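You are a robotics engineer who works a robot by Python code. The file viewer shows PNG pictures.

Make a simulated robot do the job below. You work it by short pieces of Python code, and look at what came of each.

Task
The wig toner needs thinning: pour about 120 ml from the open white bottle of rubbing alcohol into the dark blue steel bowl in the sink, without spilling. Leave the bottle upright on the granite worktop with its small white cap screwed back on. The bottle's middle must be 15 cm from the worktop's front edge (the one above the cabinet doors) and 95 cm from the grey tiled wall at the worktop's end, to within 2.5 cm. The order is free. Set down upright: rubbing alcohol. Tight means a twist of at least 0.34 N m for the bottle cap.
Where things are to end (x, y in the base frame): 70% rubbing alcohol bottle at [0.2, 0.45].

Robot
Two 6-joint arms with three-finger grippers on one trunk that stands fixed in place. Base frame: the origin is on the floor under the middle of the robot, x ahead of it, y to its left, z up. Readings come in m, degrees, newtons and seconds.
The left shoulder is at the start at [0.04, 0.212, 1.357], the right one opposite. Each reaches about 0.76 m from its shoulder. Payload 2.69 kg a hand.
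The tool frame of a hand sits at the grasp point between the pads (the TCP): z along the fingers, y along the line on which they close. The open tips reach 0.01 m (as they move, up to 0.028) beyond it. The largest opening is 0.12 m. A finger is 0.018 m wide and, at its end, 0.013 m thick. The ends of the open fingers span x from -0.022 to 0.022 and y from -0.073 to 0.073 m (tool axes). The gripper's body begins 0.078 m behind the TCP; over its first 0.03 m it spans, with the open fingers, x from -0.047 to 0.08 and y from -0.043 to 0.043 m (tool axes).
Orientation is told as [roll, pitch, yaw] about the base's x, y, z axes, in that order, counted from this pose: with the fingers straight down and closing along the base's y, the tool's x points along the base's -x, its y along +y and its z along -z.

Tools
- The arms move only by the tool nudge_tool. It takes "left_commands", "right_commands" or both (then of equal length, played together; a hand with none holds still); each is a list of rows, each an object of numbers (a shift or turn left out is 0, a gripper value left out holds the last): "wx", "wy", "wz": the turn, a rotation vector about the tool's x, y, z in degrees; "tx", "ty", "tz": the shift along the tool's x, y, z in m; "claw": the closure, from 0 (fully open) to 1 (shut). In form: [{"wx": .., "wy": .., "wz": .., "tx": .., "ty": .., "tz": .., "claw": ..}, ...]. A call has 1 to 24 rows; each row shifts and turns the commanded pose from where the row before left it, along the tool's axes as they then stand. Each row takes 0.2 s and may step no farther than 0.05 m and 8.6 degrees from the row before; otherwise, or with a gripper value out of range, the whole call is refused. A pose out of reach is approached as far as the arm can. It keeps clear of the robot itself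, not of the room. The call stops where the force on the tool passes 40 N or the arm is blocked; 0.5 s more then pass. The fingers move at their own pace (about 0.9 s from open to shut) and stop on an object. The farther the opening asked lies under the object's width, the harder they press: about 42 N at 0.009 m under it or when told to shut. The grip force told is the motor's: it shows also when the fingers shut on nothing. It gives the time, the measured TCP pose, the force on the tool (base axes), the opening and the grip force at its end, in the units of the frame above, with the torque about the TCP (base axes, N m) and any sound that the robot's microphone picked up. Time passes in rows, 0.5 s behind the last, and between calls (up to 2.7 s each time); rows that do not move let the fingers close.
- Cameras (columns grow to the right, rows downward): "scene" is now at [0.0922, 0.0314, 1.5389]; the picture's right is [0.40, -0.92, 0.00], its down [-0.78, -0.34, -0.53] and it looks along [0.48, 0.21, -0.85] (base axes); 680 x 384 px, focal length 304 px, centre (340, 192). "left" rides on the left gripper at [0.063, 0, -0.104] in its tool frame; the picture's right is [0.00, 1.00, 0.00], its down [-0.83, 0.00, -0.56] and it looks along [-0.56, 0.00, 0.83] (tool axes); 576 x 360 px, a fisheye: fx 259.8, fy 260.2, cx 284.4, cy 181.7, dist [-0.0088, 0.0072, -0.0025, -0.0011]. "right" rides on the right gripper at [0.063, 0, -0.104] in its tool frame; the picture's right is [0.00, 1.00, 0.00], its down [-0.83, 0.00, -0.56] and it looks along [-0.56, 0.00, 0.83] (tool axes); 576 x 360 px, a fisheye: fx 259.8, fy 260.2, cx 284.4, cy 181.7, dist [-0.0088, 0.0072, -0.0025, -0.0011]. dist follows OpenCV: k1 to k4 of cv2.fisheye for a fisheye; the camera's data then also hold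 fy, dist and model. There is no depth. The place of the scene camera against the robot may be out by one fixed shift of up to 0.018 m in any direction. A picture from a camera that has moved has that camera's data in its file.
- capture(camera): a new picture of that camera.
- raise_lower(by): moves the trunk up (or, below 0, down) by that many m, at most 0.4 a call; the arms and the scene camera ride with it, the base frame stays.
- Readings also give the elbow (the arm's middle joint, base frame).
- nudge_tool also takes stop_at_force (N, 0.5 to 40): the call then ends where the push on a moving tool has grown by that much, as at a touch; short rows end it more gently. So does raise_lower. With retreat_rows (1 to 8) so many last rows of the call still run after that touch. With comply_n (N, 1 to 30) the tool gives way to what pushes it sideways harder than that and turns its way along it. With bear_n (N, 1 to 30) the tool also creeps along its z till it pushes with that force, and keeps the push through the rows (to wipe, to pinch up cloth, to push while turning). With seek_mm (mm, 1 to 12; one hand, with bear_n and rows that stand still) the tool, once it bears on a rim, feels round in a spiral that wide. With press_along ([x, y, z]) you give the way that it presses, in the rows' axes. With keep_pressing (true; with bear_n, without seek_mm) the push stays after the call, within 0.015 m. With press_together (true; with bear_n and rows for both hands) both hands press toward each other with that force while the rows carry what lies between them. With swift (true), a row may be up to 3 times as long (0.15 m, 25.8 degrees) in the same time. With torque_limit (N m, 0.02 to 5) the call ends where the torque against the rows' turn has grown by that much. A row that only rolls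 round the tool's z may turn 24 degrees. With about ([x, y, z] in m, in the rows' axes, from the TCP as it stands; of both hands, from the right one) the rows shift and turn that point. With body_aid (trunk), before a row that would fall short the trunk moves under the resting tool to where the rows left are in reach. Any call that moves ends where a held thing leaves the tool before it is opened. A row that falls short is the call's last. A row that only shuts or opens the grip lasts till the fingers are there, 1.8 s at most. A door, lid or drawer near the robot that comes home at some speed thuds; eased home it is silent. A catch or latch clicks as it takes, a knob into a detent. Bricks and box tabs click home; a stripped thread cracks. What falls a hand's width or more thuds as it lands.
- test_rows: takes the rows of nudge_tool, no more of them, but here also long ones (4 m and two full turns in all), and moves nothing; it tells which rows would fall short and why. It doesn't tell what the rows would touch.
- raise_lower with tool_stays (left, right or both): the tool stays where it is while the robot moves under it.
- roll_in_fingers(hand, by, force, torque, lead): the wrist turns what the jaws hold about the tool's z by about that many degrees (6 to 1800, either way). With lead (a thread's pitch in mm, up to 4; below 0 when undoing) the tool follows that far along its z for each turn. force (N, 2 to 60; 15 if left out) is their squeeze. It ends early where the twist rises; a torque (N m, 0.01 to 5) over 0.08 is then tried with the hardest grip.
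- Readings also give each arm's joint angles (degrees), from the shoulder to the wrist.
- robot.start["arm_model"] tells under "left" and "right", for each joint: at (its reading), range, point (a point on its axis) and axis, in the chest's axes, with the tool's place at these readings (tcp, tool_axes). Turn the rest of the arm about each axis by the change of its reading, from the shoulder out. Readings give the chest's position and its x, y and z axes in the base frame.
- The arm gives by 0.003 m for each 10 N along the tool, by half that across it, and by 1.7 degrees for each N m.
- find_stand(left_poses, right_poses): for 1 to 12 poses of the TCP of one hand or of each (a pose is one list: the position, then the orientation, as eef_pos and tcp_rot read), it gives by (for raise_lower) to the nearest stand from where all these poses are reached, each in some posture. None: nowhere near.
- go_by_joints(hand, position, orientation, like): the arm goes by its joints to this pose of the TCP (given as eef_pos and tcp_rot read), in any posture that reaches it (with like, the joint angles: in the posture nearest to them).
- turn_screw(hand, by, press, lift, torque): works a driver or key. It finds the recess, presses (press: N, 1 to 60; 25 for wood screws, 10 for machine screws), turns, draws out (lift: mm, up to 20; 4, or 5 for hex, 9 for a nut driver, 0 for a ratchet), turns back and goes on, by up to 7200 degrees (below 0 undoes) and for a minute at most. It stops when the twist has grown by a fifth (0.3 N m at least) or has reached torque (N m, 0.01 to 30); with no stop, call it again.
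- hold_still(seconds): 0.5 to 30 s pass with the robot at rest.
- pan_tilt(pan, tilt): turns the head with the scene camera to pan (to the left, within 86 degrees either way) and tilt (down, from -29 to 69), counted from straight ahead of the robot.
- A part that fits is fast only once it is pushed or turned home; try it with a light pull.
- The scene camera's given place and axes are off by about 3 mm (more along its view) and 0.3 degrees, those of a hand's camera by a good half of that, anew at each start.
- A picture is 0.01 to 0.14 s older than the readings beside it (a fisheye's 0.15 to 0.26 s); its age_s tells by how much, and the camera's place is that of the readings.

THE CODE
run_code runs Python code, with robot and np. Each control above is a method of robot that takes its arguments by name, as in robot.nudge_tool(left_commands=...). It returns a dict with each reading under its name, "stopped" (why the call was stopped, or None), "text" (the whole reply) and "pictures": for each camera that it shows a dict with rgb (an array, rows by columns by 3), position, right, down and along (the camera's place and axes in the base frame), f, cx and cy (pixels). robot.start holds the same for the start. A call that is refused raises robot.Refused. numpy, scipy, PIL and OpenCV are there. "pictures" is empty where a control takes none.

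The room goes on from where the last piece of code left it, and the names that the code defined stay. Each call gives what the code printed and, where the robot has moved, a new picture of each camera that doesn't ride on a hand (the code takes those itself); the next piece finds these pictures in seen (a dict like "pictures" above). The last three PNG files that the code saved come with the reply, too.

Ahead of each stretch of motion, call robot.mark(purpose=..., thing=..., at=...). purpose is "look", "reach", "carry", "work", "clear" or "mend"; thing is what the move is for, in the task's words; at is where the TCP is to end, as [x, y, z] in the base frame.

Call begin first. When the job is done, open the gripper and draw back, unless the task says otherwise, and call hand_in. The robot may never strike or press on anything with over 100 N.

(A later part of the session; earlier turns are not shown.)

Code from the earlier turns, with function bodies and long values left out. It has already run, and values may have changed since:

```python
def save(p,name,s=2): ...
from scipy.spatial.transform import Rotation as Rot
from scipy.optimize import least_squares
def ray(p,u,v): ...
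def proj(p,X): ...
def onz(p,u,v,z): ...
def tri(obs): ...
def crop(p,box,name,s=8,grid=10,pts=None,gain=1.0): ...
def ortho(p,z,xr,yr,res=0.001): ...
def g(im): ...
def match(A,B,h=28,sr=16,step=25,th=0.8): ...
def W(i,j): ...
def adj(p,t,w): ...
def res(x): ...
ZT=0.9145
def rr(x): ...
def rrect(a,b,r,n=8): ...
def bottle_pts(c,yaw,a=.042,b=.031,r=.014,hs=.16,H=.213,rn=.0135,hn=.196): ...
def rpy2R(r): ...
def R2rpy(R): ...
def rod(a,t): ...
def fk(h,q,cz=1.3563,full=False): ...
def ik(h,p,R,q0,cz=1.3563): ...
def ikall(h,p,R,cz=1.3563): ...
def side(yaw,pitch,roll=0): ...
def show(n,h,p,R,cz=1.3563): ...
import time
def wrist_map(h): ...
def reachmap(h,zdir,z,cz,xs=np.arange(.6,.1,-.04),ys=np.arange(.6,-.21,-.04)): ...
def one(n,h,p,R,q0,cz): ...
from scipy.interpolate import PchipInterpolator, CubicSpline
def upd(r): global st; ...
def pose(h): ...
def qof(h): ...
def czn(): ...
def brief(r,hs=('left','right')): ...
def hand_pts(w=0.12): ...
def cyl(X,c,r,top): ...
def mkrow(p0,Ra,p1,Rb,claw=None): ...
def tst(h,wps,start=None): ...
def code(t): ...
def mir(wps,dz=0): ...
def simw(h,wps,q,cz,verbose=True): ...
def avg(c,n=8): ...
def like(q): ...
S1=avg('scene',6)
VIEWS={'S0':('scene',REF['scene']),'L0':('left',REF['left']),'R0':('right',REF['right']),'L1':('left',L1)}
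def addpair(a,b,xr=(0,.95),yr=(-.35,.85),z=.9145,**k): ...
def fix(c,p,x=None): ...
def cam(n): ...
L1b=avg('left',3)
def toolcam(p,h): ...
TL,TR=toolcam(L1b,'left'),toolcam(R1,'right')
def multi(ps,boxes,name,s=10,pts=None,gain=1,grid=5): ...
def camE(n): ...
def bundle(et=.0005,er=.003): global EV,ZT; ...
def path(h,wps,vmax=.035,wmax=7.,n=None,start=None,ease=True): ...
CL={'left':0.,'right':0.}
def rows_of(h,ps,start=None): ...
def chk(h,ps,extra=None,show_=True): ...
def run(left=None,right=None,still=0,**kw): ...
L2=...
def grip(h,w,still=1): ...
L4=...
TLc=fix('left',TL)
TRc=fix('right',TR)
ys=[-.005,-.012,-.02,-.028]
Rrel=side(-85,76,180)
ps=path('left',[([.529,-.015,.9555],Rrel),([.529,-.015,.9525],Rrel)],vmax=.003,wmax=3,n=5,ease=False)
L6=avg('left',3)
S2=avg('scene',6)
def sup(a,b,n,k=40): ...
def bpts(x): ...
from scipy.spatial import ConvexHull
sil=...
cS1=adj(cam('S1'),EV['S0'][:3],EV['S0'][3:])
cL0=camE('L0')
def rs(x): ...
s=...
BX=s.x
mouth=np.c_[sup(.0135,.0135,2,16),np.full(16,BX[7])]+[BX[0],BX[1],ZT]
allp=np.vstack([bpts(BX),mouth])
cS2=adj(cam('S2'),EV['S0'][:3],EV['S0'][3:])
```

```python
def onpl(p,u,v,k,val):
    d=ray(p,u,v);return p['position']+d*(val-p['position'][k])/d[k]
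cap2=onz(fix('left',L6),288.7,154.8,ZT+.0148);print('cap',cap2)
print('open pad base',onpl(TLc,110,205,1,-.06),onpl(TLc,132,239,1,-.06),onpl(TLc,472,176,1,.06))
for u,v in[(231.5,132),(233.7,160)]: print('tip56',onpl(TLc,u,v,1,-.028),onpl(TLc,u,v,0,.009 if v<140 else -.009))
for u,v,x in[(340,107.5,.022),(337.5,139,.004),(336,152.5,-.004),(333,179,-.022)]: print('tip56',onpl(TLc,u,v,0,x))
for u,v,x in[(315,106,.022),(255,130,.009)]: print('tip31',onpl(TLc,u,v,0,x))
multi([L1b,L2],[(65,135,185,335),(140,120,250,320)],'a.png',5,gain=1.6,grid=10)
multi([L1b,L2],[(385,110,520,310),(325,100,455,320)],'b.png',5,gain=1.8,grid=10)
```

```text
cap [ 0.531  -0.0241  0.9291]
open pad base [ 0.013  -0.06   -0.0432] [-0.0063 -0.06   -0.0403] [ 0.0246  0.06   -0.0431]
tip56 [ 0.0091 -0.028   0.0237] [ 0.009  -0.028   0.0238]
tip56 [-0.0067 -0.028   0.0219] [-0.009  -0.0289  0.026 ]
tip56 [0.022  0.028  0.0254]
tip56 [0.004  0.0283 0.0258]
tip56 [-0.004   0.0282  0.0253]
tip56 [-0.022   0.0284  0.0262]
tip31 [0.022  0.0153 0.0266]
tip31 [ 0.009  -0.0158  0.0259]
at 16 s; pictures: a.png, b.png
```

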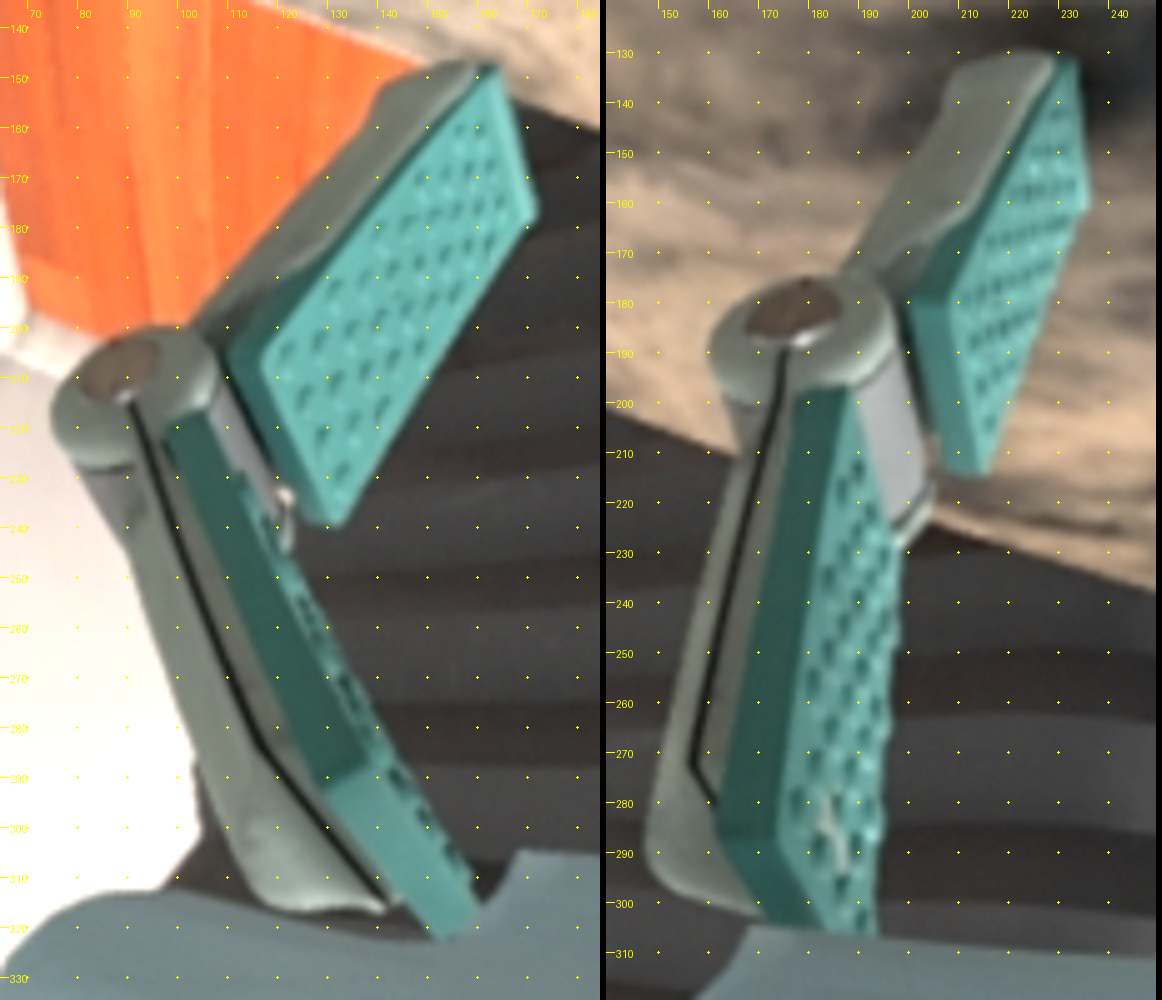

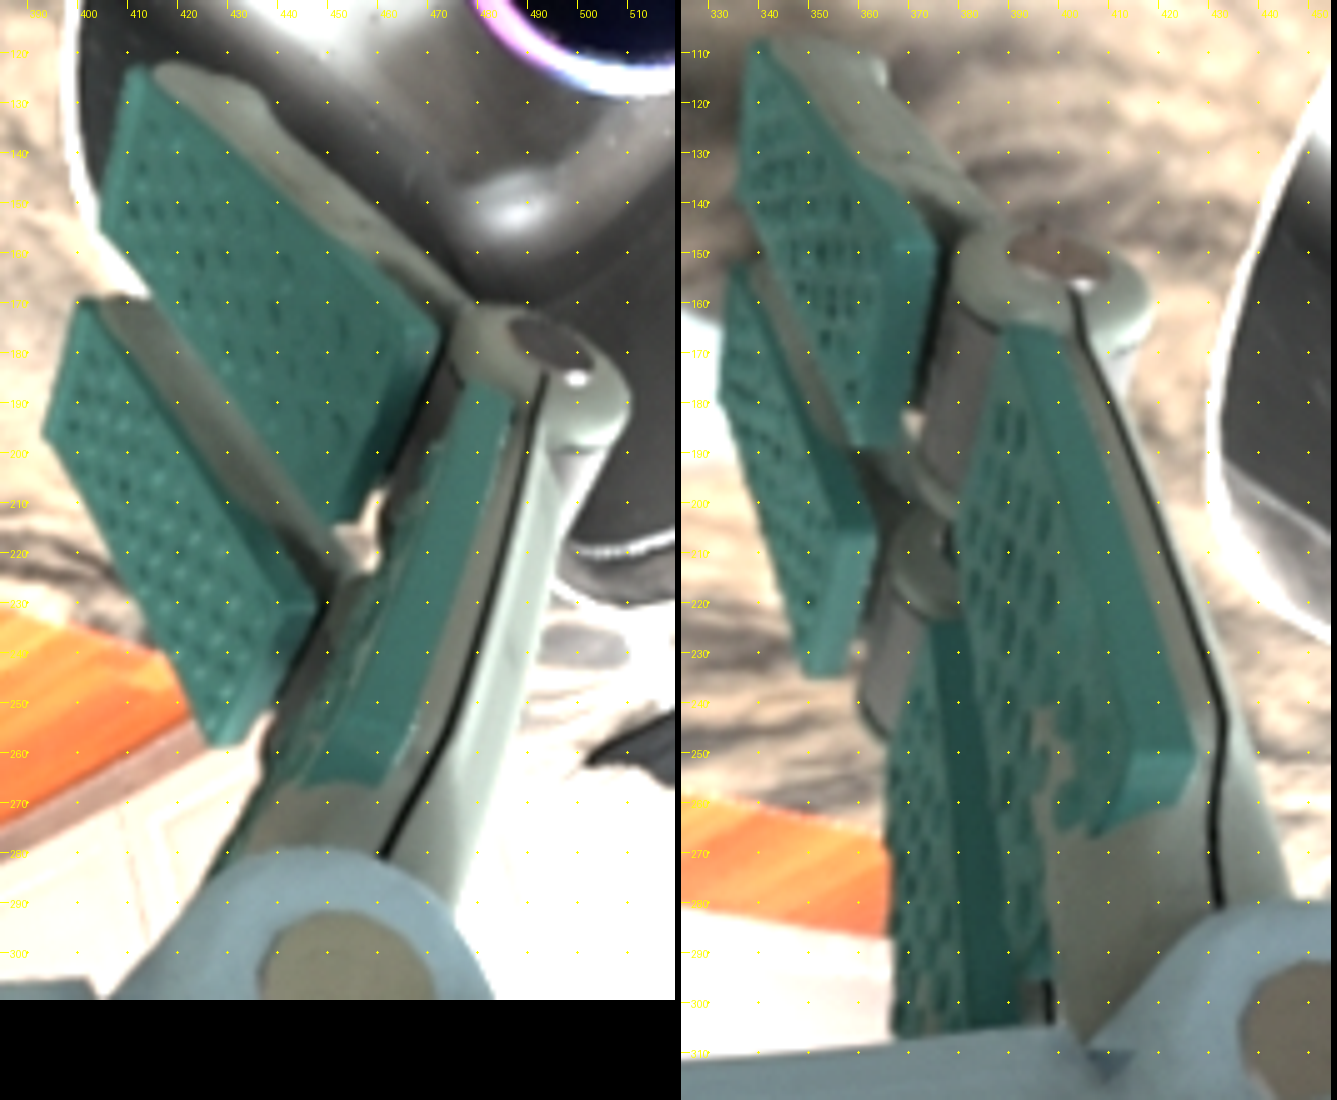

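```python
bc=BX[:2].copy();Rg=side(-10,15);HG=.10
pG=np.array([*bc,ZT+HG])-.002*Rg[:,2]
def clear(p,R,w=.12):
    X=hand_pts(w)@R.T+p
    return 'bottle %.3f drop %.3f top %.3f tap %.3f'%(cyl(X,bc,.049,1.13),cyl(X,(.347,.421),.022,1.0),X[:,2].min()-ZT,cyl(X,(.68,.291),.025,1.35))
for back,up in[(0,0),(.085,0),(.09,.025),(.09,.05)]:
    qP=one(f'pre {back} {up}','left',pG-back*Rg[:,2]+[0,0,up],Rg,[0,65,60,-20,50,-110],czn())
pre=pG-.09*Rg[:,2]+[0,0,.025];qP=one('pre','left',pre,Rg,[0,65,60,-20,50,-110],czn())
qa=one('lift','left',[.50,.13,1.02],side(-85,76,180),qof('left'),czn())
for t in np.linspace(0,1,16):
    q=qa+(qP-qa)*t;p,R=fk('left',q,czn());print(np.round(q),p,R[:,2],clear(p,R))
```

```text
pre 0 0 1.2693 [  3.3  60.5  62.4 -39.7  33.7 -85.9] 
pre 0.085 0 1.2693 [ -49.    90.    71.5   52.3   45.3 -142.2] ERR 0.0094
pre 0.09 0.025 1.2693 [ -46.4   90.    67.3   46.    49.1 -135.1] ERR 0.0243
pre 0.09 0.05 1.2693 [ -41.9   90.    63.4   38.2   51.3 -126.9] ERR 0.0354
pre 1.2693 [ -46.4   90.    67.3   46.    49.1 -135.1] ERR 0.0243
lift 1.2693 [  57.    -3.5   60.2   14.9 -115.   -75.6] ERR 0.0319
[  57.   -4.   60.   15. -115.  -76.] [0.5278 0.1264 1.0057] [ 0.0115 -0.266  -0.9639] bottle 0.258 drop 0.230 top 0.073 tap 0.102
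[  50.    3.   61.   17. -104.  -80.] [0.54   0.1773 0.95  ] [ 0.1116 -0.25   -0.9618] bottle 0.209 drop 0.182 top 0.013 tap 0.070
[ 43.   9.  61.  19. -93. -83.] [0.5416 0.2357 0.9   ] [ 0.2093 -0.1973 -0.9577] bottle 0.154 drop 0.133 top -0.044 tap 0.042
[ 36.  15.  62.  21. -82. -87.] [0.5334 0.2995 0.8586] [ 0.2995 -0.1146 -0.9472] bottle 0.098 drop 0.085 top -0.091 tap 0.046
[ 29.  21.  62.  23. -71. -91.] [0.5168 0.3663 0.8284] [ 0.3802 -0.0113 -0.9248] bottle 0.044 drop 0.022 top -0.126 tap 0.085
[ 23.  28.  63.  25. -60. -95.] [0.4943 0.4328 0.8111] [ 0.4519  0.1011 -0.8863] bottle -0.008 drop -0.005 top -0.149 tap 0.146
[ 16.  34.  63.  27. -49. -99.] [0.4689 0.496  0.8074] [ 0.5176  0.2104 -0.8294] bottle -0.013 drop -0.015 top -0.159 tap 0.208
[   9.   40.   63.   29.  -38. -103.] [0.4438 0.5526 0.8171] [ 0.5812  0.3042 -0.7548] bottle -0.046 drop -0.006 top -0.155 tap 0.262
[   2.   46.   64.   31.  -27. -107.] [0.4218 0.5999 0.8383] [ 0.6464  0.3714 -0.6665] bottle -0.033 drop 0.031 top -0.136 tap 0.306
[  -5.   53.   64.   34.  -17. -111.] [0.4053 0.6354 0.8684] [ 0.7151  0.4031 -0.5711] bottle -0.001 drop 0.074 top -0.106 tap 0.340
[ -12.   59.   65.   36.   -6. -115.] [0.3954 0.6576 0.9039] [ 0.7861  0.3933 -0.4768] bottle 0.020 drop 0.105 top -0.067 tap 0.362
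[ -19.   65.   65.   38.    5. -119.] [0.3922 0.6657 0.9411] [ 0.8552  0.3396 -0.3916] bottle 0.028 drop 0.129 top -0.025 tap 0.371
[ -26.   71.   66.   40.   16. -123.] [0.3946 0.6598 0.9767] [ 0.9151  0.2435 -0.3215] bottle 0.027 drop 0.129 top 0.018 tap 0.367
[ -33.   78.   66.   42.   27. -127.] [0.4006 0.6408 1.0079] [ 0.9567  0.1101 -0.2694] bottle 0.018 drop 0.111 top 0.056 tap 0.355
[ -40.   84.   67.   44.   38. -131.] [0.4075 0.6107 1.0331] [ 0.9709 -0.0519 -0.2337] bottle 0.019 drop 0.089 top 0.088 tap 0.333
[ -46.   90.   67.   46.   49. -135.] [0.4128 0.572  1.0516] [ 0.9503 -0.2311 -0.2087] bottle 0.043 drop 0.068 top 0.107 tap 0.314
at 16 s; pictures: none, as the robot has not moved
```

```python
CZH=1.357
for back,up in[(0,0),(.085,0),(.09,.025),(.09,.05)]:
    qP=one(f'pre {back} {up}','left',pG-back*Rg[:,2]+[0,0,up],Rg,[0,65,60,-20,50,-110],CZH)
pre=pG-.088*Rg[:,2]+[0,0,.01];qP=one('pre','left',pre,Rg,[0,65,60,-20,50,-110],CZH)
def cylv(X,c,r,top):
    dr=np.linalg.norm(X[:,:2]-np.array(c),axis=1)-r;dz=X[:,2]-top
    return np.where((dr<0)&(dz<0),np.maximum(dr,dz),np.hypot(np.maximum(dr,0),np.maximum(dz,0)))
q0=qof('left');N=22;K=9;DZ=CZH-czn()
HP=hand_pts(.12);HP2=hand_pts(.06)
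p00=fk('left',q0,CZH)[0]
def cost(x):
    Qs=np.vstack([q0,x.reshape(-1,6),qP]);F=[fk('left',q,CZH,True) for q in Qs];Pp=np.array([f[0] for f in F]);Rs=np.array([f[1] for f in F])
    r=[np.diff(Qs,axis=0).ravel()/25,np.diff(Qs,2,axis=0).ravel()/4,np.diff(Pp,axis=0).ravel()/.04,np.diff(Pp,2,axis=0).ravel()/.012,np.diff(Rs,axis=0).ravel()/.25,np.diff(Rs,2,axis=0).ravel()/.1]
    pen=[]
    for i,(p,R,pts) in enumerate(F[1:-1],1):
        X=(HP2 if i<4 else HP)@R.T+p;Xl=X-[0,0,DZ if i<=K else 0]
        pen+=[max(0,min(.05,.016*i+.003)-(Xl[:,2].min()-ZT))/.004,max(0,.05-cyl(Xl,(.347,.421),.022,1.0))/.004,max(0,.03-cyl(Xl,bc,.047,1.13))/.003,max(0,.07-cyl(Xl,(.68,.291),.025,1.35))/.005,max(0,-20.1+1.2*i-Qs[i,1])/.5]
    return np.concatenate(r+[pen])
x0=np.array([q0+(qP-q0)*t+np.array([0,0,35,0,0,0])*np.sin(np.pi*t) for t in np.arange(1,N)/N])
t0=time.time();s=least_squares(cost,x0.ravel(),max_nfev=25,x_scale=5.);print(time.time()-t0,s.cost)
QS=np.vstack([q0,s.x.reshape(-1,6),qP]);pl=None
for i,q in enumerate(QS):
    cz=CZH-(DZ if i<=K else 0);p,R,pts=fk('left',q,cz,True)
    print(i,np.round(q),np.round(p,3),np.round(R[:,2],2),clear(p,R,.06 if i<4 else .12),'elb',np.round(pts[2],2),'' if pl is None else round(np.degrees(Rot.from_matrix(pl.T@R).magnitude()),1));pl=R
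```

```text
pre 0 0 1.357 [  19.    47.    32.4  -43.3   49.3 -105.9] 
pre 0.085 0 1.357 [ -13.4   60.4   57.3   -9.8   40.6 -114.1] 
pre 0.09 0.025 1.357 [ -22.7   67.6   64.8    5.2   37.1 -120.1] 
pre 0.09 0.05 1.357 [ -33.    76.3   70.3   25.2   36.4 -130.4] 
pre 1.357 [ -17.3   63.3   60.7   -4.    38.9 -116.2] 
8.132426261901855 51.26243497915353
0 [ 60. -20.  38.   3. -94. -67.] [ 0.527 -0.013  0.953] [ 0.03 -0.24 -0.97] bottle 0.399 drop 0.337 top 0.006 tap 0.208 elb [0.29 0.11 1.16] 
1 [ 58. -18.  47.   0. -98. -69.] [0.541 0.02  0.971] [ 0.09 -0.19 -0.98] bottle 0.371 drop 0.319 top 0.022 tap 0.184 elb [0.29 0.12 1.15] 4.6
2 [  56.  -16.   56.   -3. -102.  -70.] [0.55  0.055 0.988] [ 0.16 -0.14 -0.98] bottle 0.343 drop 0.299 top 0.037 tap 0.164 elb [0.29 0.13 1.14] 5.2
3 [  53.  -15.   65.   -8. -106.  -72.] [0.553 0.091 1.001] [ 0.23 -0.06 -0.97] bottle 0.314 drop 0.274 top 0.049 tap 0.148 elb [0.28 0.14 1.12] 6.3
4 [  49.  -14.   75.  -14. -108.  -72.] [0.549 0.129 1.007] [ 0.3   0.03 -0.95] bottle 0.285 drop 0.245 top 0.059 tap 0.113 elb [0.27 0.14 1.1 ] 7.6
5 [  44.  -12.   85.  -21. -108.  -72.] [0.54 0.17 1.01] [ 0.36  0.14 -0.92] bottle 0.253 drop 0.213 top 0.056 tap 0.085 elb [0.26 0.15 1.08] 9.0
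6 [  40.  -11.   92.  -29. -106.  -72.] [0.529 0.213 1.013] [ 0.4   0.28 -0.87] bottle 0.224 drop 0.183 top 0.052 tap 0.076 elb [0.24 0.15 1.07] 10.3
7 [  37.  -10.   96.  -37. -102.  -70.] [0.522 0.258 1.02 ] [ 0.42  0.44 -0.79] bottle 0.199 drop 0.158 top 0.050 tap 0.066 elb [0.23 0.16 1.05] 11.1
8 [ 36.  -7.  94. -44. -96. -68.] [0.528 0.305 1.033] [ 0.43  0.6  -0.68] bottle 0.157 drop 0.141 top 0.055 tap 0.069 elb [0.23 0.17 1.05] 11.6
9 [ 36.  -4.  89. -51. -86. -64.] [0.545 0.351 1.051] [ 0.44  0.73 -0.52] bottle 0.126 drop 0.134 top 0.065 tap 0.075 elb [0.24 0.19 1.05] 11.7
10 [ 38.   1.  81. -56. -76. -60.] [0.567 0.397 1.16 ] [ 0.47  0.81 -0.34] bottle 0.090 drop 0.169 top 0.170 tap 0.071 elb [0.24 0.22 1.14] 11.7
11 [ 39.   7.  74. -60. -64. -57.] [0.589 0.441 1.183] [ 0.52  0.84 -0.16] bottle 0.048 drop 0.193 top 0.189 tap 0.070 elb [0.25 0.25 1.15] 11.6
12 [ 40.  13.  69. -63. -51. -55.] [0.609 0.482 1.207] [ 0.6  0.8 -0. ] bottle 0.030 drop 0.212 top 0.208 tap 0.083 elb [0.24 0.28 1.16] 11.6
13 [ 39.  21.  66. -63. -38. -54.] [0.62  0.517 1.23 ] [0.69 0.71 0.12] bottle 0.042 drop 0.189 top 0.226 tap 0.111 elb [0.23 0.32 1.16] 11.9
14 [ 37.  29.  65. -60. -24. -56.] [0.621 0.545 1.247] [0.79 0.58 0.19] bottle 0.045 drop 0.167 top 0.227 tap 0.150 elb [0.22 0.35 1.17] 12.2
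15 [ 33.  38.  65. -54. -10. -58.] [0.61  0.564 1.256] [0.88 0.42 0.21] bottle 0.029 drop 0.166 top 0.232 tap 0.171 elb [0.19 0.39 1.18] 12.4
16 [ 27.  47.  66. -47.   3. -62.] [0.588 0.573 1.251] [0.95 0.26 0.17] bottle 0.031 drop 0.180 top 0.236 tap 0.193 elb [0.16 0.43 1.19] 12.2
17 [ 20.  55.  66. -38.  14. -68.] [0.559 0.575 1.235] [0.99 0.1  0.1 ] bottle 0.035 drop 0.194 top 0.239 tap 0.208 elb [0.12 0.45 1.21] 11.7
18 [ 11.  62.  66. -29.  23. -75.] [0.528 0.571 1.209] [ 1.   -0.03 -0.  ] bottle 0.028 drop 0.193 top 0.237 tap 0.223 elb [0.09 0.47 1.23] 10.8
19 [  2.  66.  66. -21.  30. -84.] [0.498 0.562 1.174] [ 0.99 -0.13 -0.09] bottle 0.027 drop 0.171 top 0.211 tap 0.241 elb [0.07 0.48 1.24] 9.0
20 [ -6.  66.  65. -14.  35. -94.] [0.468 0.555 1.133] [ 0.97 -0.19 -0.16] bottle 0.024 drop 0.134 top 0.178 tap 0.259 elb [0.06 0.48 1.24] 6.6
21 [ -12.   65.   63.   -9.   37. -105.] [0.437 0.557 1.09 ] [ 0.96 -0.19 -0.21] bottle 0.032 drop 0.095 top 0.143 tap 0.282 elb [0.04 0.48 1.23] 5.2
22 [ -17.   63.   61.   -4.   39. -116.] [0.404 0.563 1.048] [ 0.95 -0.17 -0.26] bottle 0.052 drop 0.056 top 0.108 tap 0.311 elb [0.03 0.47 1.22] 5.4
at 16 s; pictures: none, as the robot has not moved
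```

```python
N=22;K=10
def cost(x):
    Qs=np.vstack([q0,x.reshape(-1,6),qP]);F=[fk('left',q,CZH,True) for q in Qs];Pp=np.array([f[0] for f in F]);Rs=np.array([f[1] for f in F])
    r=[np.diff(Qs,axis=0).ravel()/25,np.diff(Qs,2,axis=0).ravel()/5,np.diff(Pp,axis=0).ravel()/.03,np.diff(Pp,2,axis=0).ravel()/.01,np.diff(Rs,axis=0).ravel()/.15,np.diff(Rs,2,axis=0).ravel()/.1]
    pen=[]
    for i,(p,R,pts) in enumerate(F[1:-1],1):
        X=(HP2 if i<4 else HP)@R.T+p;Xl=X-[0,0,DZ if i<=K else 0]
        pen+=[max(0,min(.04,.014*i+.003)-(Xl[:,2].min()-ZT))/.004,max(0,.04-cyl(Xl,(.347,.421),.022,1.0))/.004,max(0,.04-cyl(Xl,bc,.047,1.5))/.003,max(0,.07-cyl(Xl,(.68,.291),.025,1.35))/.005,max(0,-20.1+1.5*i-Qs[i,1])/.5,max(0,min(3,(38-Qs[i,0])*.45-10)-Qs[i,1])/.5]
    return np.concatenate(r+[pen])
kn=np.array([q0,[45,-12,70,5,-100,-70],[15,5,95,0,-60,-85],[-10,25,100,-5,-20,-100],[-25,50,85,-5,20,-110],qP])
x0=PchipInterpolator([0,4,9,13,18,22],kn)(np.arange(1,N))
t0=time.time();s=least_squares(cost,x0.ravel(),max_nfev=40,x_scale=5.);print(time.time()-t0,s.cost)
QS=np.vstack([q0,s.x.reshape(-1,6),qP]);pl=None
for i,q in enumerate(QS):
    cz=CZH-(DZ if i<=K else 0);p,R,pts=fk('left',q,cz,True)
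    print(i,np.round(q),np.round(p,3),np.round(R[:,2],2),clear(p,R,.06 if i<4 else .12),'elb',np.round(pts[2],2),'' if pl is None else round(np.degrees(Rot.from_matrix(pl.T@R).magnitude()),1));pl=R
```

```text
14.513598918914795 29.825120441901625
0 [ 60. -20.  38.   3. -94. -67.] [ 0.527 -0.013  0.953] [ 0.03 -0.24 -0.97] bottle 0.399 drop 0.337 top 0.006 tap 0.208 elb [0.29 0.11 1.16] 
1 [  57.  -17.   49.    3. -101.  -74.] [0.531 0.024 0.967] [ 0.05 -0.23 -0.97] bottle 0.363 drop 0.310 top 0.019 tap 0.178 elb [0.29 0.13 1.14] 4.1
2 [  54.  -14.   59.    3. -107.  -80.] [0.531 0.062 0.981] [ 0.08 -0.21 -0.97] bottle 0.326 drop 0.283 top 0.031 tap 0.152 elb [0.29 0.14 1.12] 4.4
3 [  51.  -10.   69.    4. -112.  -86.] [0.529 0.099 0.992] [ 0.13 -0.2  -0.97] bottle 0.289 drop 0.254 top 0.040 tap 0.134 elb [0.28 0.16 1.11] 4.8
4 [  48.   -6.   78.    6. -114.  -92.] [0.525 0.137 1.   ] [ 0.18 -0.18 -0.97] bottle 0.253 drop 0.226 top 0.055 tap 0.119 elb [0.28 0.18 1.09] 5.2
5 [  45.   -1.   86.    9. -116.  -97.] [0.52  0.173 1.005] [ 0.25 -0.16 -0.96] bottle 0.218 drop 0.199 top 0.057 tap 0.111 elb [0.27 0.21 1.08] 5.5
6 [  42.    5.   93.   13. -116. -101.] [0.513 0.209 1.009] [ 0.31 -0.13 -0.94] bottle 0.185 drop 0.163 top 0.058 tap 0.097 elb [0.25 0.24 1.07] 5.7
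7 [  38.   11.   99.   18. -114. -104.] [0.505 0.244 1.011] [ 0.37 -0.1  -0.92] bottle 0.155 drop 0.127 top 0.056 tap 0.087 elb [0.24 0.27 1.06] 5.9
8 [  34.   18.  104.   23. -111. -107.] [0.497 0.277 1.01 ] [ 0.43 -0.06 -0.9 ] bottle 0.129 drop 0.093 top 0.052 tap 0.087 elb [0.22 0.3  1.05] 6.0
9 [  29.   25.  107.   27. -105. -109.] [0.487 0.31  1.008] [ 0.49 -0.03 -0.87] bottle 0.102 drop 0.063 top 0.047 tap 0.097 elb [0.19 0.33 1.05] 6.0
10 [  23.   32.  110.   31.  -98. -110.] [0.477 0.34  1.003] [ 0.54  0.01 -0.84] bottle 0.079 drop 0.040 top 0.039 tap 0.113 elb [0.16 0.37 1.05] 5.8
11 [  16.   40.  112.   34.  -89. -111.] [0.465 0.37  1.082] [ 0.58  0.05 -0.81] bottle 0.071 drop 0.058 top 0.117 tap 0.133 elb [0.13 0.4  1.15] 5.5
12 [   8.   47.  113.   36.  -79. -111.] [0.453 0.397 1.071] [ 0.61  0.09 -0.78] bottle 0.057 drop 0.040 top 0.106 tap 0.156 elb [0.1  0.43 1.16] 5.3
13 [   0.   54.  113.   36.  -67. -111.] [0.441 0.423 1.059] [ 0.64  0.12 -0.76] bottle 0.045 drop 0.040 top 0.095 tap 0.178 elb [0.07 0.45 1.19] 5.1
14 [  -8.   61.  111.   35.  -56. -110.] [0.429 0.447 1.046] [ 0.67  0.14 -0.73] bottle 0.039 drop 0.048 top 0.084 tap 0.199 elb [0.05 0.47 1.21] 5.0
15 [ -16.   66.  108.   32.  -44. -109.] [0.42  0.468 1.035] [ 0.7   0.15 -0.69] bottle 0.038 drop 0.053 top 0.074 tap 0.218 elb [0.03 0.48 1.23] 5.2
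16 [ -22.   69.  104.   29.  -32. -108.] [0.415 0.488 1.026] [ 0.74  0.14 -0.65] bottle 0.038 drop 0.047 top 0.067 tap 0.234 elb [0.03 0.49 1.25] 6.0
17 [ -26.   71.   99.   24.  -20. -108.] [0.413 0.505 1.022] [ 0.79  0.11 -0.6 ] bottle 0.038 drop 0.046 top 0.064 tap 0.247 elb [0.02 0.49 1.26] 6.9
18 [ -28.   71.   93.   19.   -8. -109.] [0.413 0.52  1.022] [ 0.84  0.07 -0.54] bottle 0.039 drop 0.040 top 0.066 tap 0.260 elb [0.02 0.49 1.26] 7.6
19 [ -28.   69.   86.   13.    4. -110.] [0.411 0.533 1.025] [ 0.89  0.02 -0.46] bottle 0.042 drop 0.044 top 0.072 tap 0.272 elb [0.02 0.49 1.25] 7.9
20 [ -26.   67.   78.    8.   15. -112.] [0.41  0.544 1.031] [ 0.92 -0.04 -0.39] bottle 0.045 drop 0.043 top 0.082 tap 0.285 elb [0.02 0.48 1.24] 8.0
21 [ -22.   65.   70.    2.   27. -114.] [0.407 0.554 1.039] [ 0.94 -0.1  -0.32] bottle 0.047 drop 0.047 top 0.094 tap 0.298 elb [0.02 0.48 1.23] 7.9
22 [ -17.   63.   61.   -4.   39. -116.] [0.404 0.563 1.048] [ 0.95 -0.17 -0.26] bottle 0.052 drop 0.056 top 0.108 tap 0.311 elb [0.03 0.47 1.22] 7.7
at 16 s; pictures: none, as the robot has not moved
```

```python
K=8
cost0=cost
def cost2(x):
    Qs=x.reshape(-1,6);F=[fk('left',q,CZH) for q in Qs[10:]]
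    return np.r_[cost0(x),np.maximum(0,-106-Qs[:,4])/.7,[max(0,.05-cyl(HP@R.T+p,bc,.047,1.5))/.004 for p,R in F]]
s=least_squares(cost2,s.x,max_nfev=30,x_scale=5.)
QS=np.vstack([q0,s.x.reshape(-1,6),qP]);pl=None
for i,q in enumerate(QS):
    cz=CZH-(DZ if i<=K else 0);p,R,pts=fk('left',q,cz,True)
    print(i,np.round(q),np.round(p,3),np.round(R[:,2],2),clear(p,R,.06 if i<4 else .12),'' if pl is None else round(np.degrees(Rot.from_matrix(pl.T@R).magnitude()),1));pl=R
fq=CubicSpline(np.arange(N+1),QS)
def orth(R): return Rot.from_matrix(R).as_matrix()
def fkp(h,q,cz): p,R=fk(h,q,cz);return p,orth(R)
ts=[.25,.8,1.6,2.5,3.5,4.5,5.5,6.4,7.2,7.7,8]
psL=[(*fkp('left',fq(t),czn()),float(np.interp(t,[0,1,6],[CL['left'],CL['left'],0]))) for t in ts]
psL[0]=(psL[0][0]+[0,0,.004],)+psL[0][1:];psL[1]=(psL[1][0]+[0,0,.003],)+psL[1][1:]
def down(yaw): return rpy2R([0,0,yaw])
pRc=np.array([cap2[0],cap2[1],.9455])
psR=path('right',[([.548,-.10,1.015],down(40),.4),([.533,-.028,.98],down(68),.53),(pRc,down(70),.53)],vmax=.025)
psLx=psL+[psL[-1]]*(len(psR)-len(psL))
for a,b in zip(psLx,psR): print(b[0],round(np.linalg.norm(a[0]-b[0]),3))
print(robot.test_rows(left_commands=rows_of('left',psLx),right_commands=rows_of('right',psR))['text'])
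```

```text
0 [ 60. -20.  38.   3. -94. -67.] [ 0.527 -0.013  0.953] [ 0.03 -0.24 -0.97] bottle 0.399 drop 0.337 top 0.006 tap 0.208 
1 [ 57. -17.  48.   2. -99. -74.] [0.538 0.023 0.969] [ 0.08 -0.22 -0.97] bottle 0.366 drop 0.313 top 0.019 tap 0.177 5.0
2 [  55.  -14.   58.    1. -103.  -80.] [0.546 0.059 0.983] [ 0.14 -0.2  -0.97] bottle 0.331 drop 0.291 top 0.031 tap 0.150 5.4
3 [  52.  -11.   67.    2. -106.  -86.] [0.551 0.095 0.993] [ 0.21 -0.18 -0.96] bottle 0.296 drop 0.267 top 0.039 tap 0.126 5.8
4 [  48.   -7.   75.    3. -106.  -92.] [0.553 0.131 0.997] [ 0.29 -0.16 -0.94] bottle 0.261 drop 0.242 top 0.046 tap 0.106 6.0
5 [  44.   -3.   83.    6. -106.  -97.] [0.55  0.167 0.999] [ 0.36 -0.13 -0.92] bottle 0.227 drop 0.216 top 0.044 tap 0.098 5.8
6 [  41.    2.   90.    9. -106. -102.] [0.541 0.203 1.   ] [ 0.41 -0.1  -0.91] bottle 0.194 drop 0.184 top 0.044 tap 0.082 5.5
7 [  37.    8.   96.   12. -106. -105.] [0.529 0.239 1.001] [ 0.45 -0.07 -0.89] bottle 0.163 drop 0.146 top 0.042 tap 0.069 5.3
8 [  33.   14.  102.   16. -105. -108.] [0.515 0.274 1.002] [ 0.49 -0.02 -0.87] bottle 0.134 drop 0.108 top 0.040 tap 0.071 5.4
9 [  28.   21.  106.   20. -102. -110.] [0.5   0.309 1.087] [ 0.53  0.02 -0.85] bottle 0.110 drop 0.110 top 0.123 tap 0.085 5.5
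10 [  22.   29.  110.   24.  -96. -111.] [0.484 0.342 1.083] [ 0.56  0.07 -0.82] bottle 0.088 drop 0.084 top 0.118 tap 0.106 5.6
11 [  16.   37.  113.   27.  -89. -111.] [0.469 0.373 1.076] [ 0.59  0.12 -0.8 ] bottle 0.071 drop 0.057 top 0.112 tap 0.132 5.5
12 [   8.   44.  114.   29.  -81. -110.] [0.453 0.402 1.069] [ 0.62  0.16 -0.77] bottle 0.058 drop 0.039 top 0.104 tap 0.157 5.4
13 [   0.   52.  114.   30.  -71. -109.] [0.437 0.428 1.058] [ 0.64  0.19 -0.75] bottle 0.048 drop 0.039 top 0.095 tap 0.183 5.0
14 [  -8.   59.  113.   29.  -60. -107.] [0.423 0.45  1.045] [ 0.66  0.21 -0.72] bottle 0.047 drop 0.048 top 0.085 tap 0.206 4.7
15 [ -16.   64.  110.   27.  -49. -105.] [0.414 0.471 1.034] [ 0.69  0.21 -0.7 ] bottle 0.048 drop 0.054 top 0.075 tap 0.224 5.2
16 [ -22.   68.  106.   24.  -37. -104.] [0.409 0.49  1.024] [ 0.73  0.19 -0.66] bottle 0.047 drop 0.045 top 0.067 tap 0.239 5.9
17 [ -27.   71.  100.   20.  -24. -104.] [0.408 0.508 1.019] [ 0.77  0.15 -0.62] bottle 0.047 drop 0.043 top 0.063 tap 0.252 6.7
18 [ -29.   71.   94.   16.  -11. -105.] [0.408 0.522 1.018] [ 0.82  0.1  -0.56] bottle 0.046 drop 0.039 top 0.063 tap 0.263 7.7
19 [ -29.   70.   87.   11.    2. -107.] [0.407 0.533 1.021] [ 0.87  0.03 -0.49] bottle 0.046 drop 0.040 top 0.068 tap 0.274 8.3
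20 [ -27.   68.   79.    6.   14. -110.] [0.407 0.544 1.028] [ 0.91 -0.04 -0.41] bottle 0.047 drop 0.040 top 0.078 tap 0.286 8.5
21 [ -23.   66.   70.    1.   27. -113.] [0.406 0.554 1.037] [ 0.94 -0.1  -0.33] bottle 0.048 drop 0.046 top 0.092 tap 0.298 8.4
22 [ -17.   63.   61.   -4.   39. -116.] [0.404 0.563 1.048] [ 0.95 -0.17 -0.26] bottle 0.052 drop 0.056 top 0.108 tap 0.311 8.1
[ 0.5524 -0.2049  1.047 ] 0.22
[ 0.5522 -0.1899  1.0436] 0.219
[ 0.5518 -0.1715  1.0387] 0.224
[ 0.5511 -0.1534  1.0334] 0.234
[ 0.5502 -0.1355  1.0277] 0.25
[ 0.5492 -0.1179  1.0216] 0.268
[ 0.548  -0.1006  1.0152] 0.286
[ 0.546  -0.0835  1.0095] 0.301
[ 0.5429 -0.0667  1.0043] 0.313
[ 0.5392 -0.0501  0.9983] 0.314
[ 0.535  -0.0339  0.9887] 0.309
[ 0.532  -0.0257  0.9683] 0.302
[ 0.5312 -0.0243  0.9531] 0.303
[ 0.531  -0.0241  0.9455] 0.304
every row is in reach
at 16 s; pictures: scene
```

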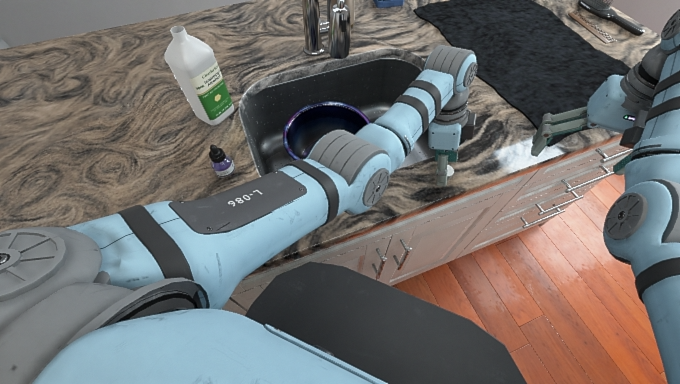

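```python
robot.mark(purpose='reach',thing='small white cap',at=pRc.tolist())
r=run(left=psL,right=psR,still=2)
R2=avg('right',3);save(R2,'a.png');crop(R2,(200,80,370,210),'b.png',5)
L7=avg('left',3);save(L7,'c.png')
```

```text
left miss mm [ 2.7557  0.3347 -0.6926] deg [-0.2638  0.2145 -0.2406]
right miss mm [-0.5787  0.1017  1.4   ] deg [ 0.3161 -0.0086  0.0003]
t 18.9 stopped None cz 1.2694
left eef_pos=[0.5179, 0.2744, 1.0011] tcp_rot=[28.1, 8.8, -109.6] ft_force=[0.1, 0.7, 0.2] mean force=[0.23, 0.15, -0.03] torque=[0.04, -0.03, 0.02] width=0.12 finger_force=0.1 joint angles=[33.4, 14.3, 0.0, 101.0, 16.4, -104.6, -108.1]
right eef_pos=[0.5304, -0.024, 0.9469] tcp_rot=[0.1, -0.3, 70.0] ft_force=[-0.7, -0.3, 0.4] mean force=[-0.07, 0.21, -0.58] torque=[-0.02, 0.02, 0.01] width=0.0557 finger_force=0.1 joint angles=[71.1, -20.5, 0.0, 14.9, -6.3, -87.0, -50.2]
  >> left joints allow a turn about the tool's z of: [60.0, -280.0]
  >> right joints allow a turn about the tool's z of: [220.0, -120.0]
at 19 s; pictures: scene, a.png, b.png, c.png
```

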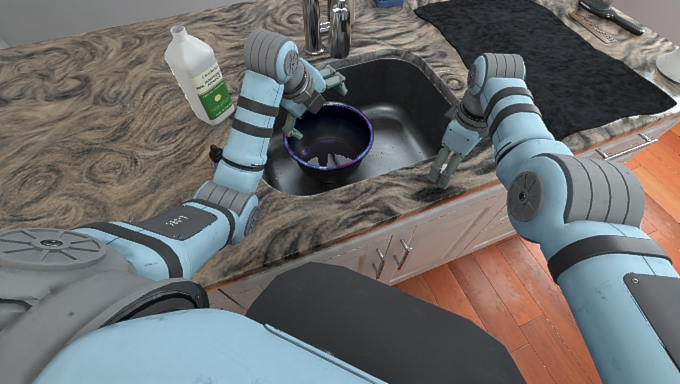

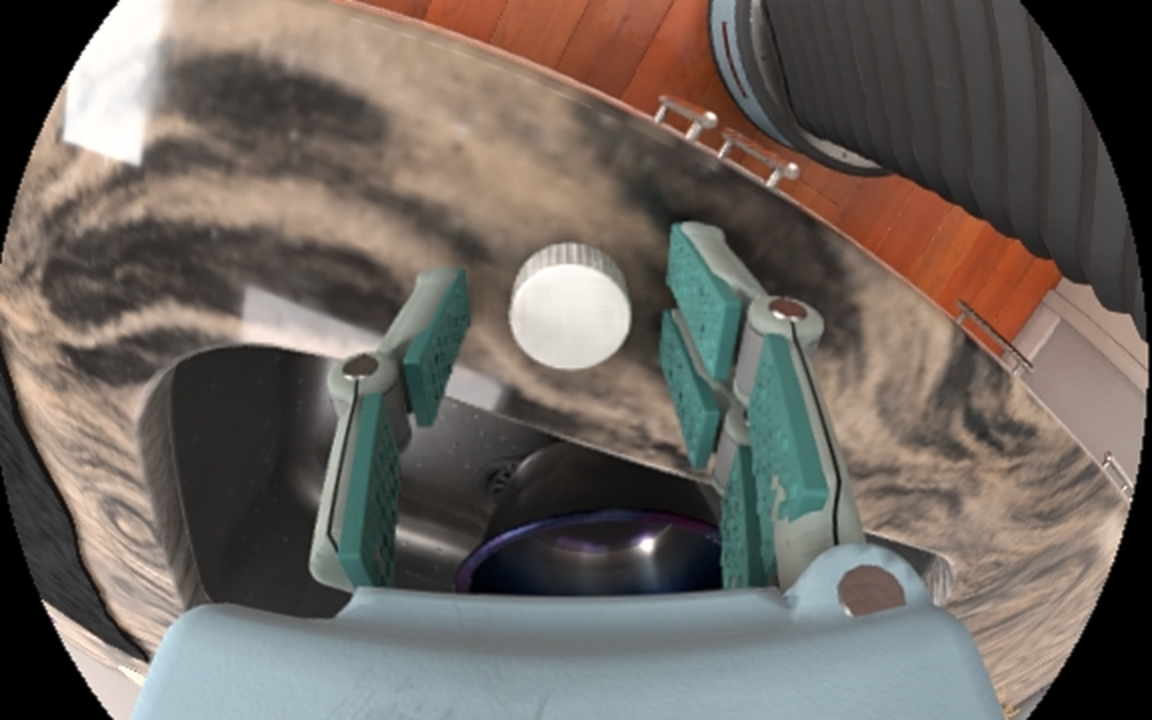

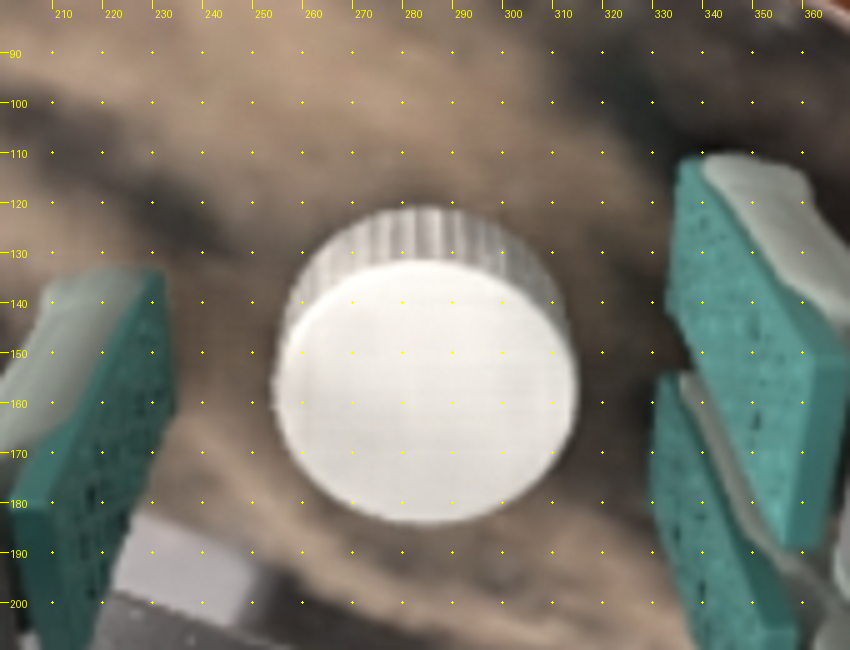

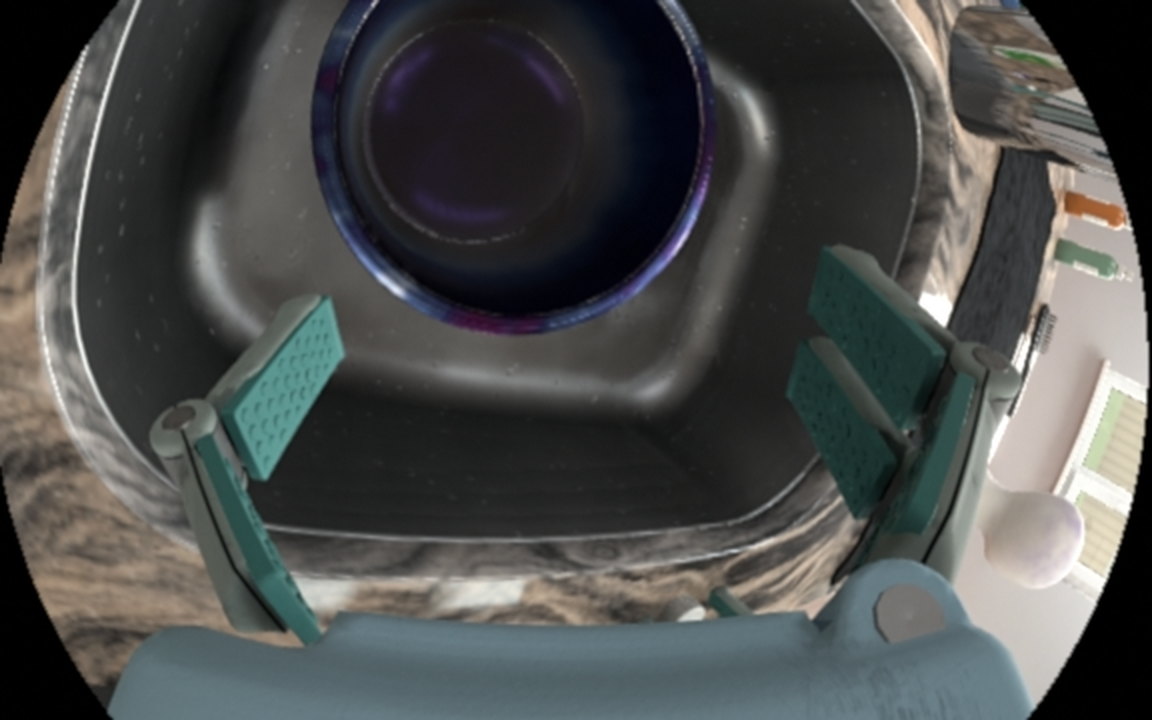

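```python
L7=avg('left',8);S3=avg('scene',6)
print(onpl(TRc,284.6,157.8,2,.9469-ZT-.0148))
r=grip('right',.0245)
if .029<r['right_width']<.034:
    pickR=pose('right')
    robot.mark(purpose='carry',thing='small white cap',at=[.53,-.024,1.035])
    r=robot.raise_lower(by=CZH-czn());brief(r)
    R3=avg('right',3);crop(R3,(200,80,370,210),'b.png',5)
    ts=np.r_[8.35,9,np.arange(10,17),np.arange(17,21.1,.8),21.6,22]
    psL=[(*fkp('left',fq(t),CZH),0.) for t in ts]
    chk('left',psL,lambda p,R,c:clear(p,R))
```

```text
[-0.0025  0.001   0.0178]
t 20.3 stopped None cz 1.2694
right eef_pos=[0.5305, -0.0244, 0.9468] tcp_rot=[0.0, -0.2, 70.0] ft_force=[-0.4, 0.4, 0.2] mean force=[0.38, 0.11, 0.62] torque=[-0.03, -0.02, -0.02] width=0.0319 finger_force=24.7 joint angles=[71.4, -20.5, 0.0, 14.4, -6.2, -86.7, -50.1]
  >> right joints allow a turn about the tool's z of: [220.0, -120.0]
t 21.9 stopped None cz 1.3572
left eef_pos=[0.518, 0.2738, 1.0889] tcp_rot=[28.1, 8.8, -109.6] ft_force=[-0.5, -1.0, -0.5] torque=[0.0, 0.02, 0.01] width=0.12 finger_force=0.1 joint angles=[33.0, 14.2, 0.0, 101.0, 16.3, -104.3, -108.1]
right eef_pos=[0.5311, -0.025, 1.0331] tcp_rot=[0.0, -0.3, 70.0] ft_force=[-0.9, 0.4, 0.5] torque=[0.0, 0.03, 0.0] width=0.0319 finger_force=24.9 joint angles=[70.9, -20.5, 0.0, 14.8, -6.4, -86.7, -50.2]
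0 [0.51   0.2863 1.089 ] [  31.   17.  104.   18. -104. -109.]  bottle 0.128 drop 0.127 top 0.126 tap 0.074
1 [0.5001 0.3087 1.0871] [  28.   21.  106.   20. -102. -110.]  bottle 0.110 drop 0.110 top 0.123 tap 0.085
2 [0.4844 0.3419 1.0826] [  22.   29.  110.   24.  -96. -111.]  bottle 0.088 drop 0.084 top 0.118 tap 0.106
3 [0.4686 0.3733 1.0765] [  16.   37.  113.   27.  -89. -111.]  bottle 0.071 drop 0.057 top 0.112 tap 0.132
4 [0.453  0.4022 1.0685] [   8.   44.  114.   29.  -81. -110.]  bottle 0.058 drop 0.039 top 0.104 tap 0.157
5 [0.4374 0.4281 1.0578] [   0.   52.  114.   30.  -71. -109.]  bottle 0.048 drop 0.039 top 0.095 tap 0.183
6 [0.4234 0.4503 1.0454] [  -8.   59.  113.   29.  -60. -107.]  bottle 0.047 drop 0.048 top 0.085 tap 0.206
7 [0.414  0.4708 1.0337] [ -16.   64.  110.   27.  -49. -105.]  bottle 0.048 drop 0.054 top 0.075 tap 0.224
8 [0.4092 0.4901 1.0244] [ -22.   68.  106.   24.  -37. -104.]  bottle 0.047 drop 0.045 top 0.067 tap 0.239
9 [0.4076 0.5079 1.019 ] [ -27.   71.  100.   20.  -24. -104.]  bottle 0.047 drop 0.043 top 0.063 tap 0.252
10 [0.4075 0.5195 1.0181] [ -29.   71.   95.   17.  -14. -105.]  bottle 0.046 drop 0.038 top 0.063 tap 0.261
11 [0.4074 0.529  1.0195] [ -29.   71.   90.   14.   -3. -107.]  bottle 0.046 drop 0.041 top 0.066 tap 0.270
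12 [0.4071 0.5374 1.0232] [ -29.   69.   84.    9.    7. -108.]  bottle 0.046 drop 0.039 top 0.072 tap 0.279
13 [0.4066 0.5458 1.0294] [ -26.   68.   77.    5.   17. -110.]  bottle 0.047 drop 0.041 top 0.081 tap 0.289
14 [0.4059 0.5538 1.037 ] [ -23.   66.   70.    1.   27. -113.]  bottle 0.048 drop 0.046 top 0.092 tap 0.298
15 [0.4048 0.5593 1.0432] [ -20.   64.   65.   -2.   34. -115.]  bottle 0.050 drop 0.051 top 0.102 tap 0.306
16 [0.4038 0.5627 1.0476] [ -17.   63.   61.   -4.   39. -116.]  bottle 0.052 drop 0.056 top 0.108 tap 0.311
left 17 rows; err 0.0000 dq 13 [ -17.   63.   61.   -4.   39. -116.] every row is in reach
at 22 s; pictures: scene, b.png
```

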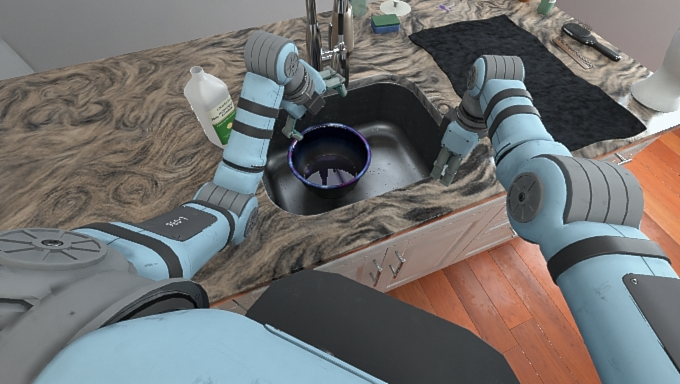

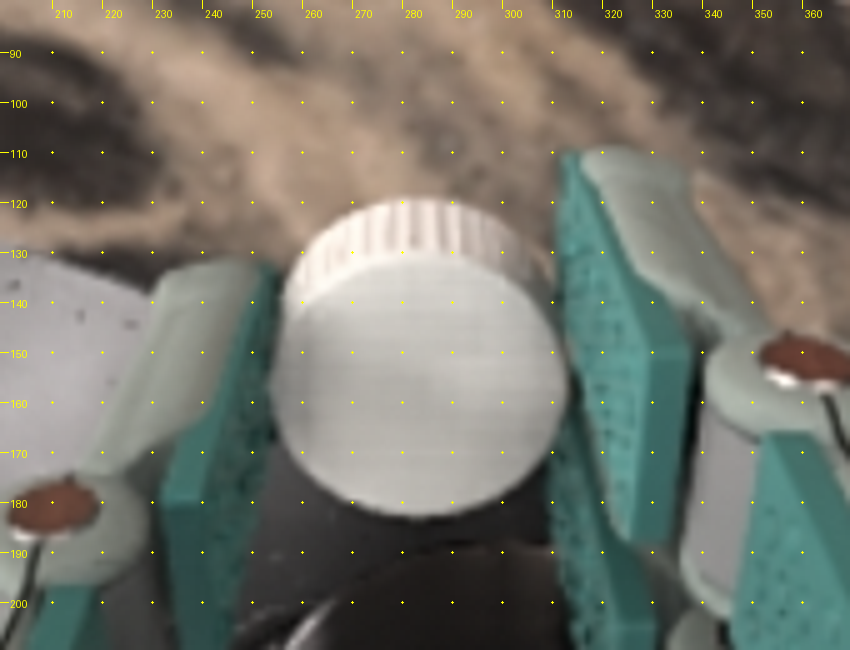

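```python
robot.mark(purpose='reach',thing='bottle of rubbing alcohol',at=pG.tolist())
r=run(left=psL,still=2)
L8=avg('left',4);save(L8,'a.png')
crop(L8,(150,0,420,250),'b.png',4,pts=proj(fix('left',L8),bpts(BX)))
```

```text
left miss mm [1.8045 0.8843 1.0255] deg [ 0.2545 -0.0472 -0.0341]
t 26.0 stopped None cz 1.357
left eef_pos=[0.4056, 0.5636, 1.0486] tcp_rot=[-1.0, 75.0, 169.0] ft_force=[0.0, -0.3, -0.8] mean force=[-0.38, 0.53, -0.16] torque=[-0.02, -0.04, 0.02] width=0.12 finger_force=0.1 joint angles=[-17.1, 63.2, 0.0, 60.7, -4.2, 38.9, -116.3]
  >> left joints allow a turn about the tool's z of: [50.0, -290.0]
at 26 s; pictures: scene, a.png, b.png
```

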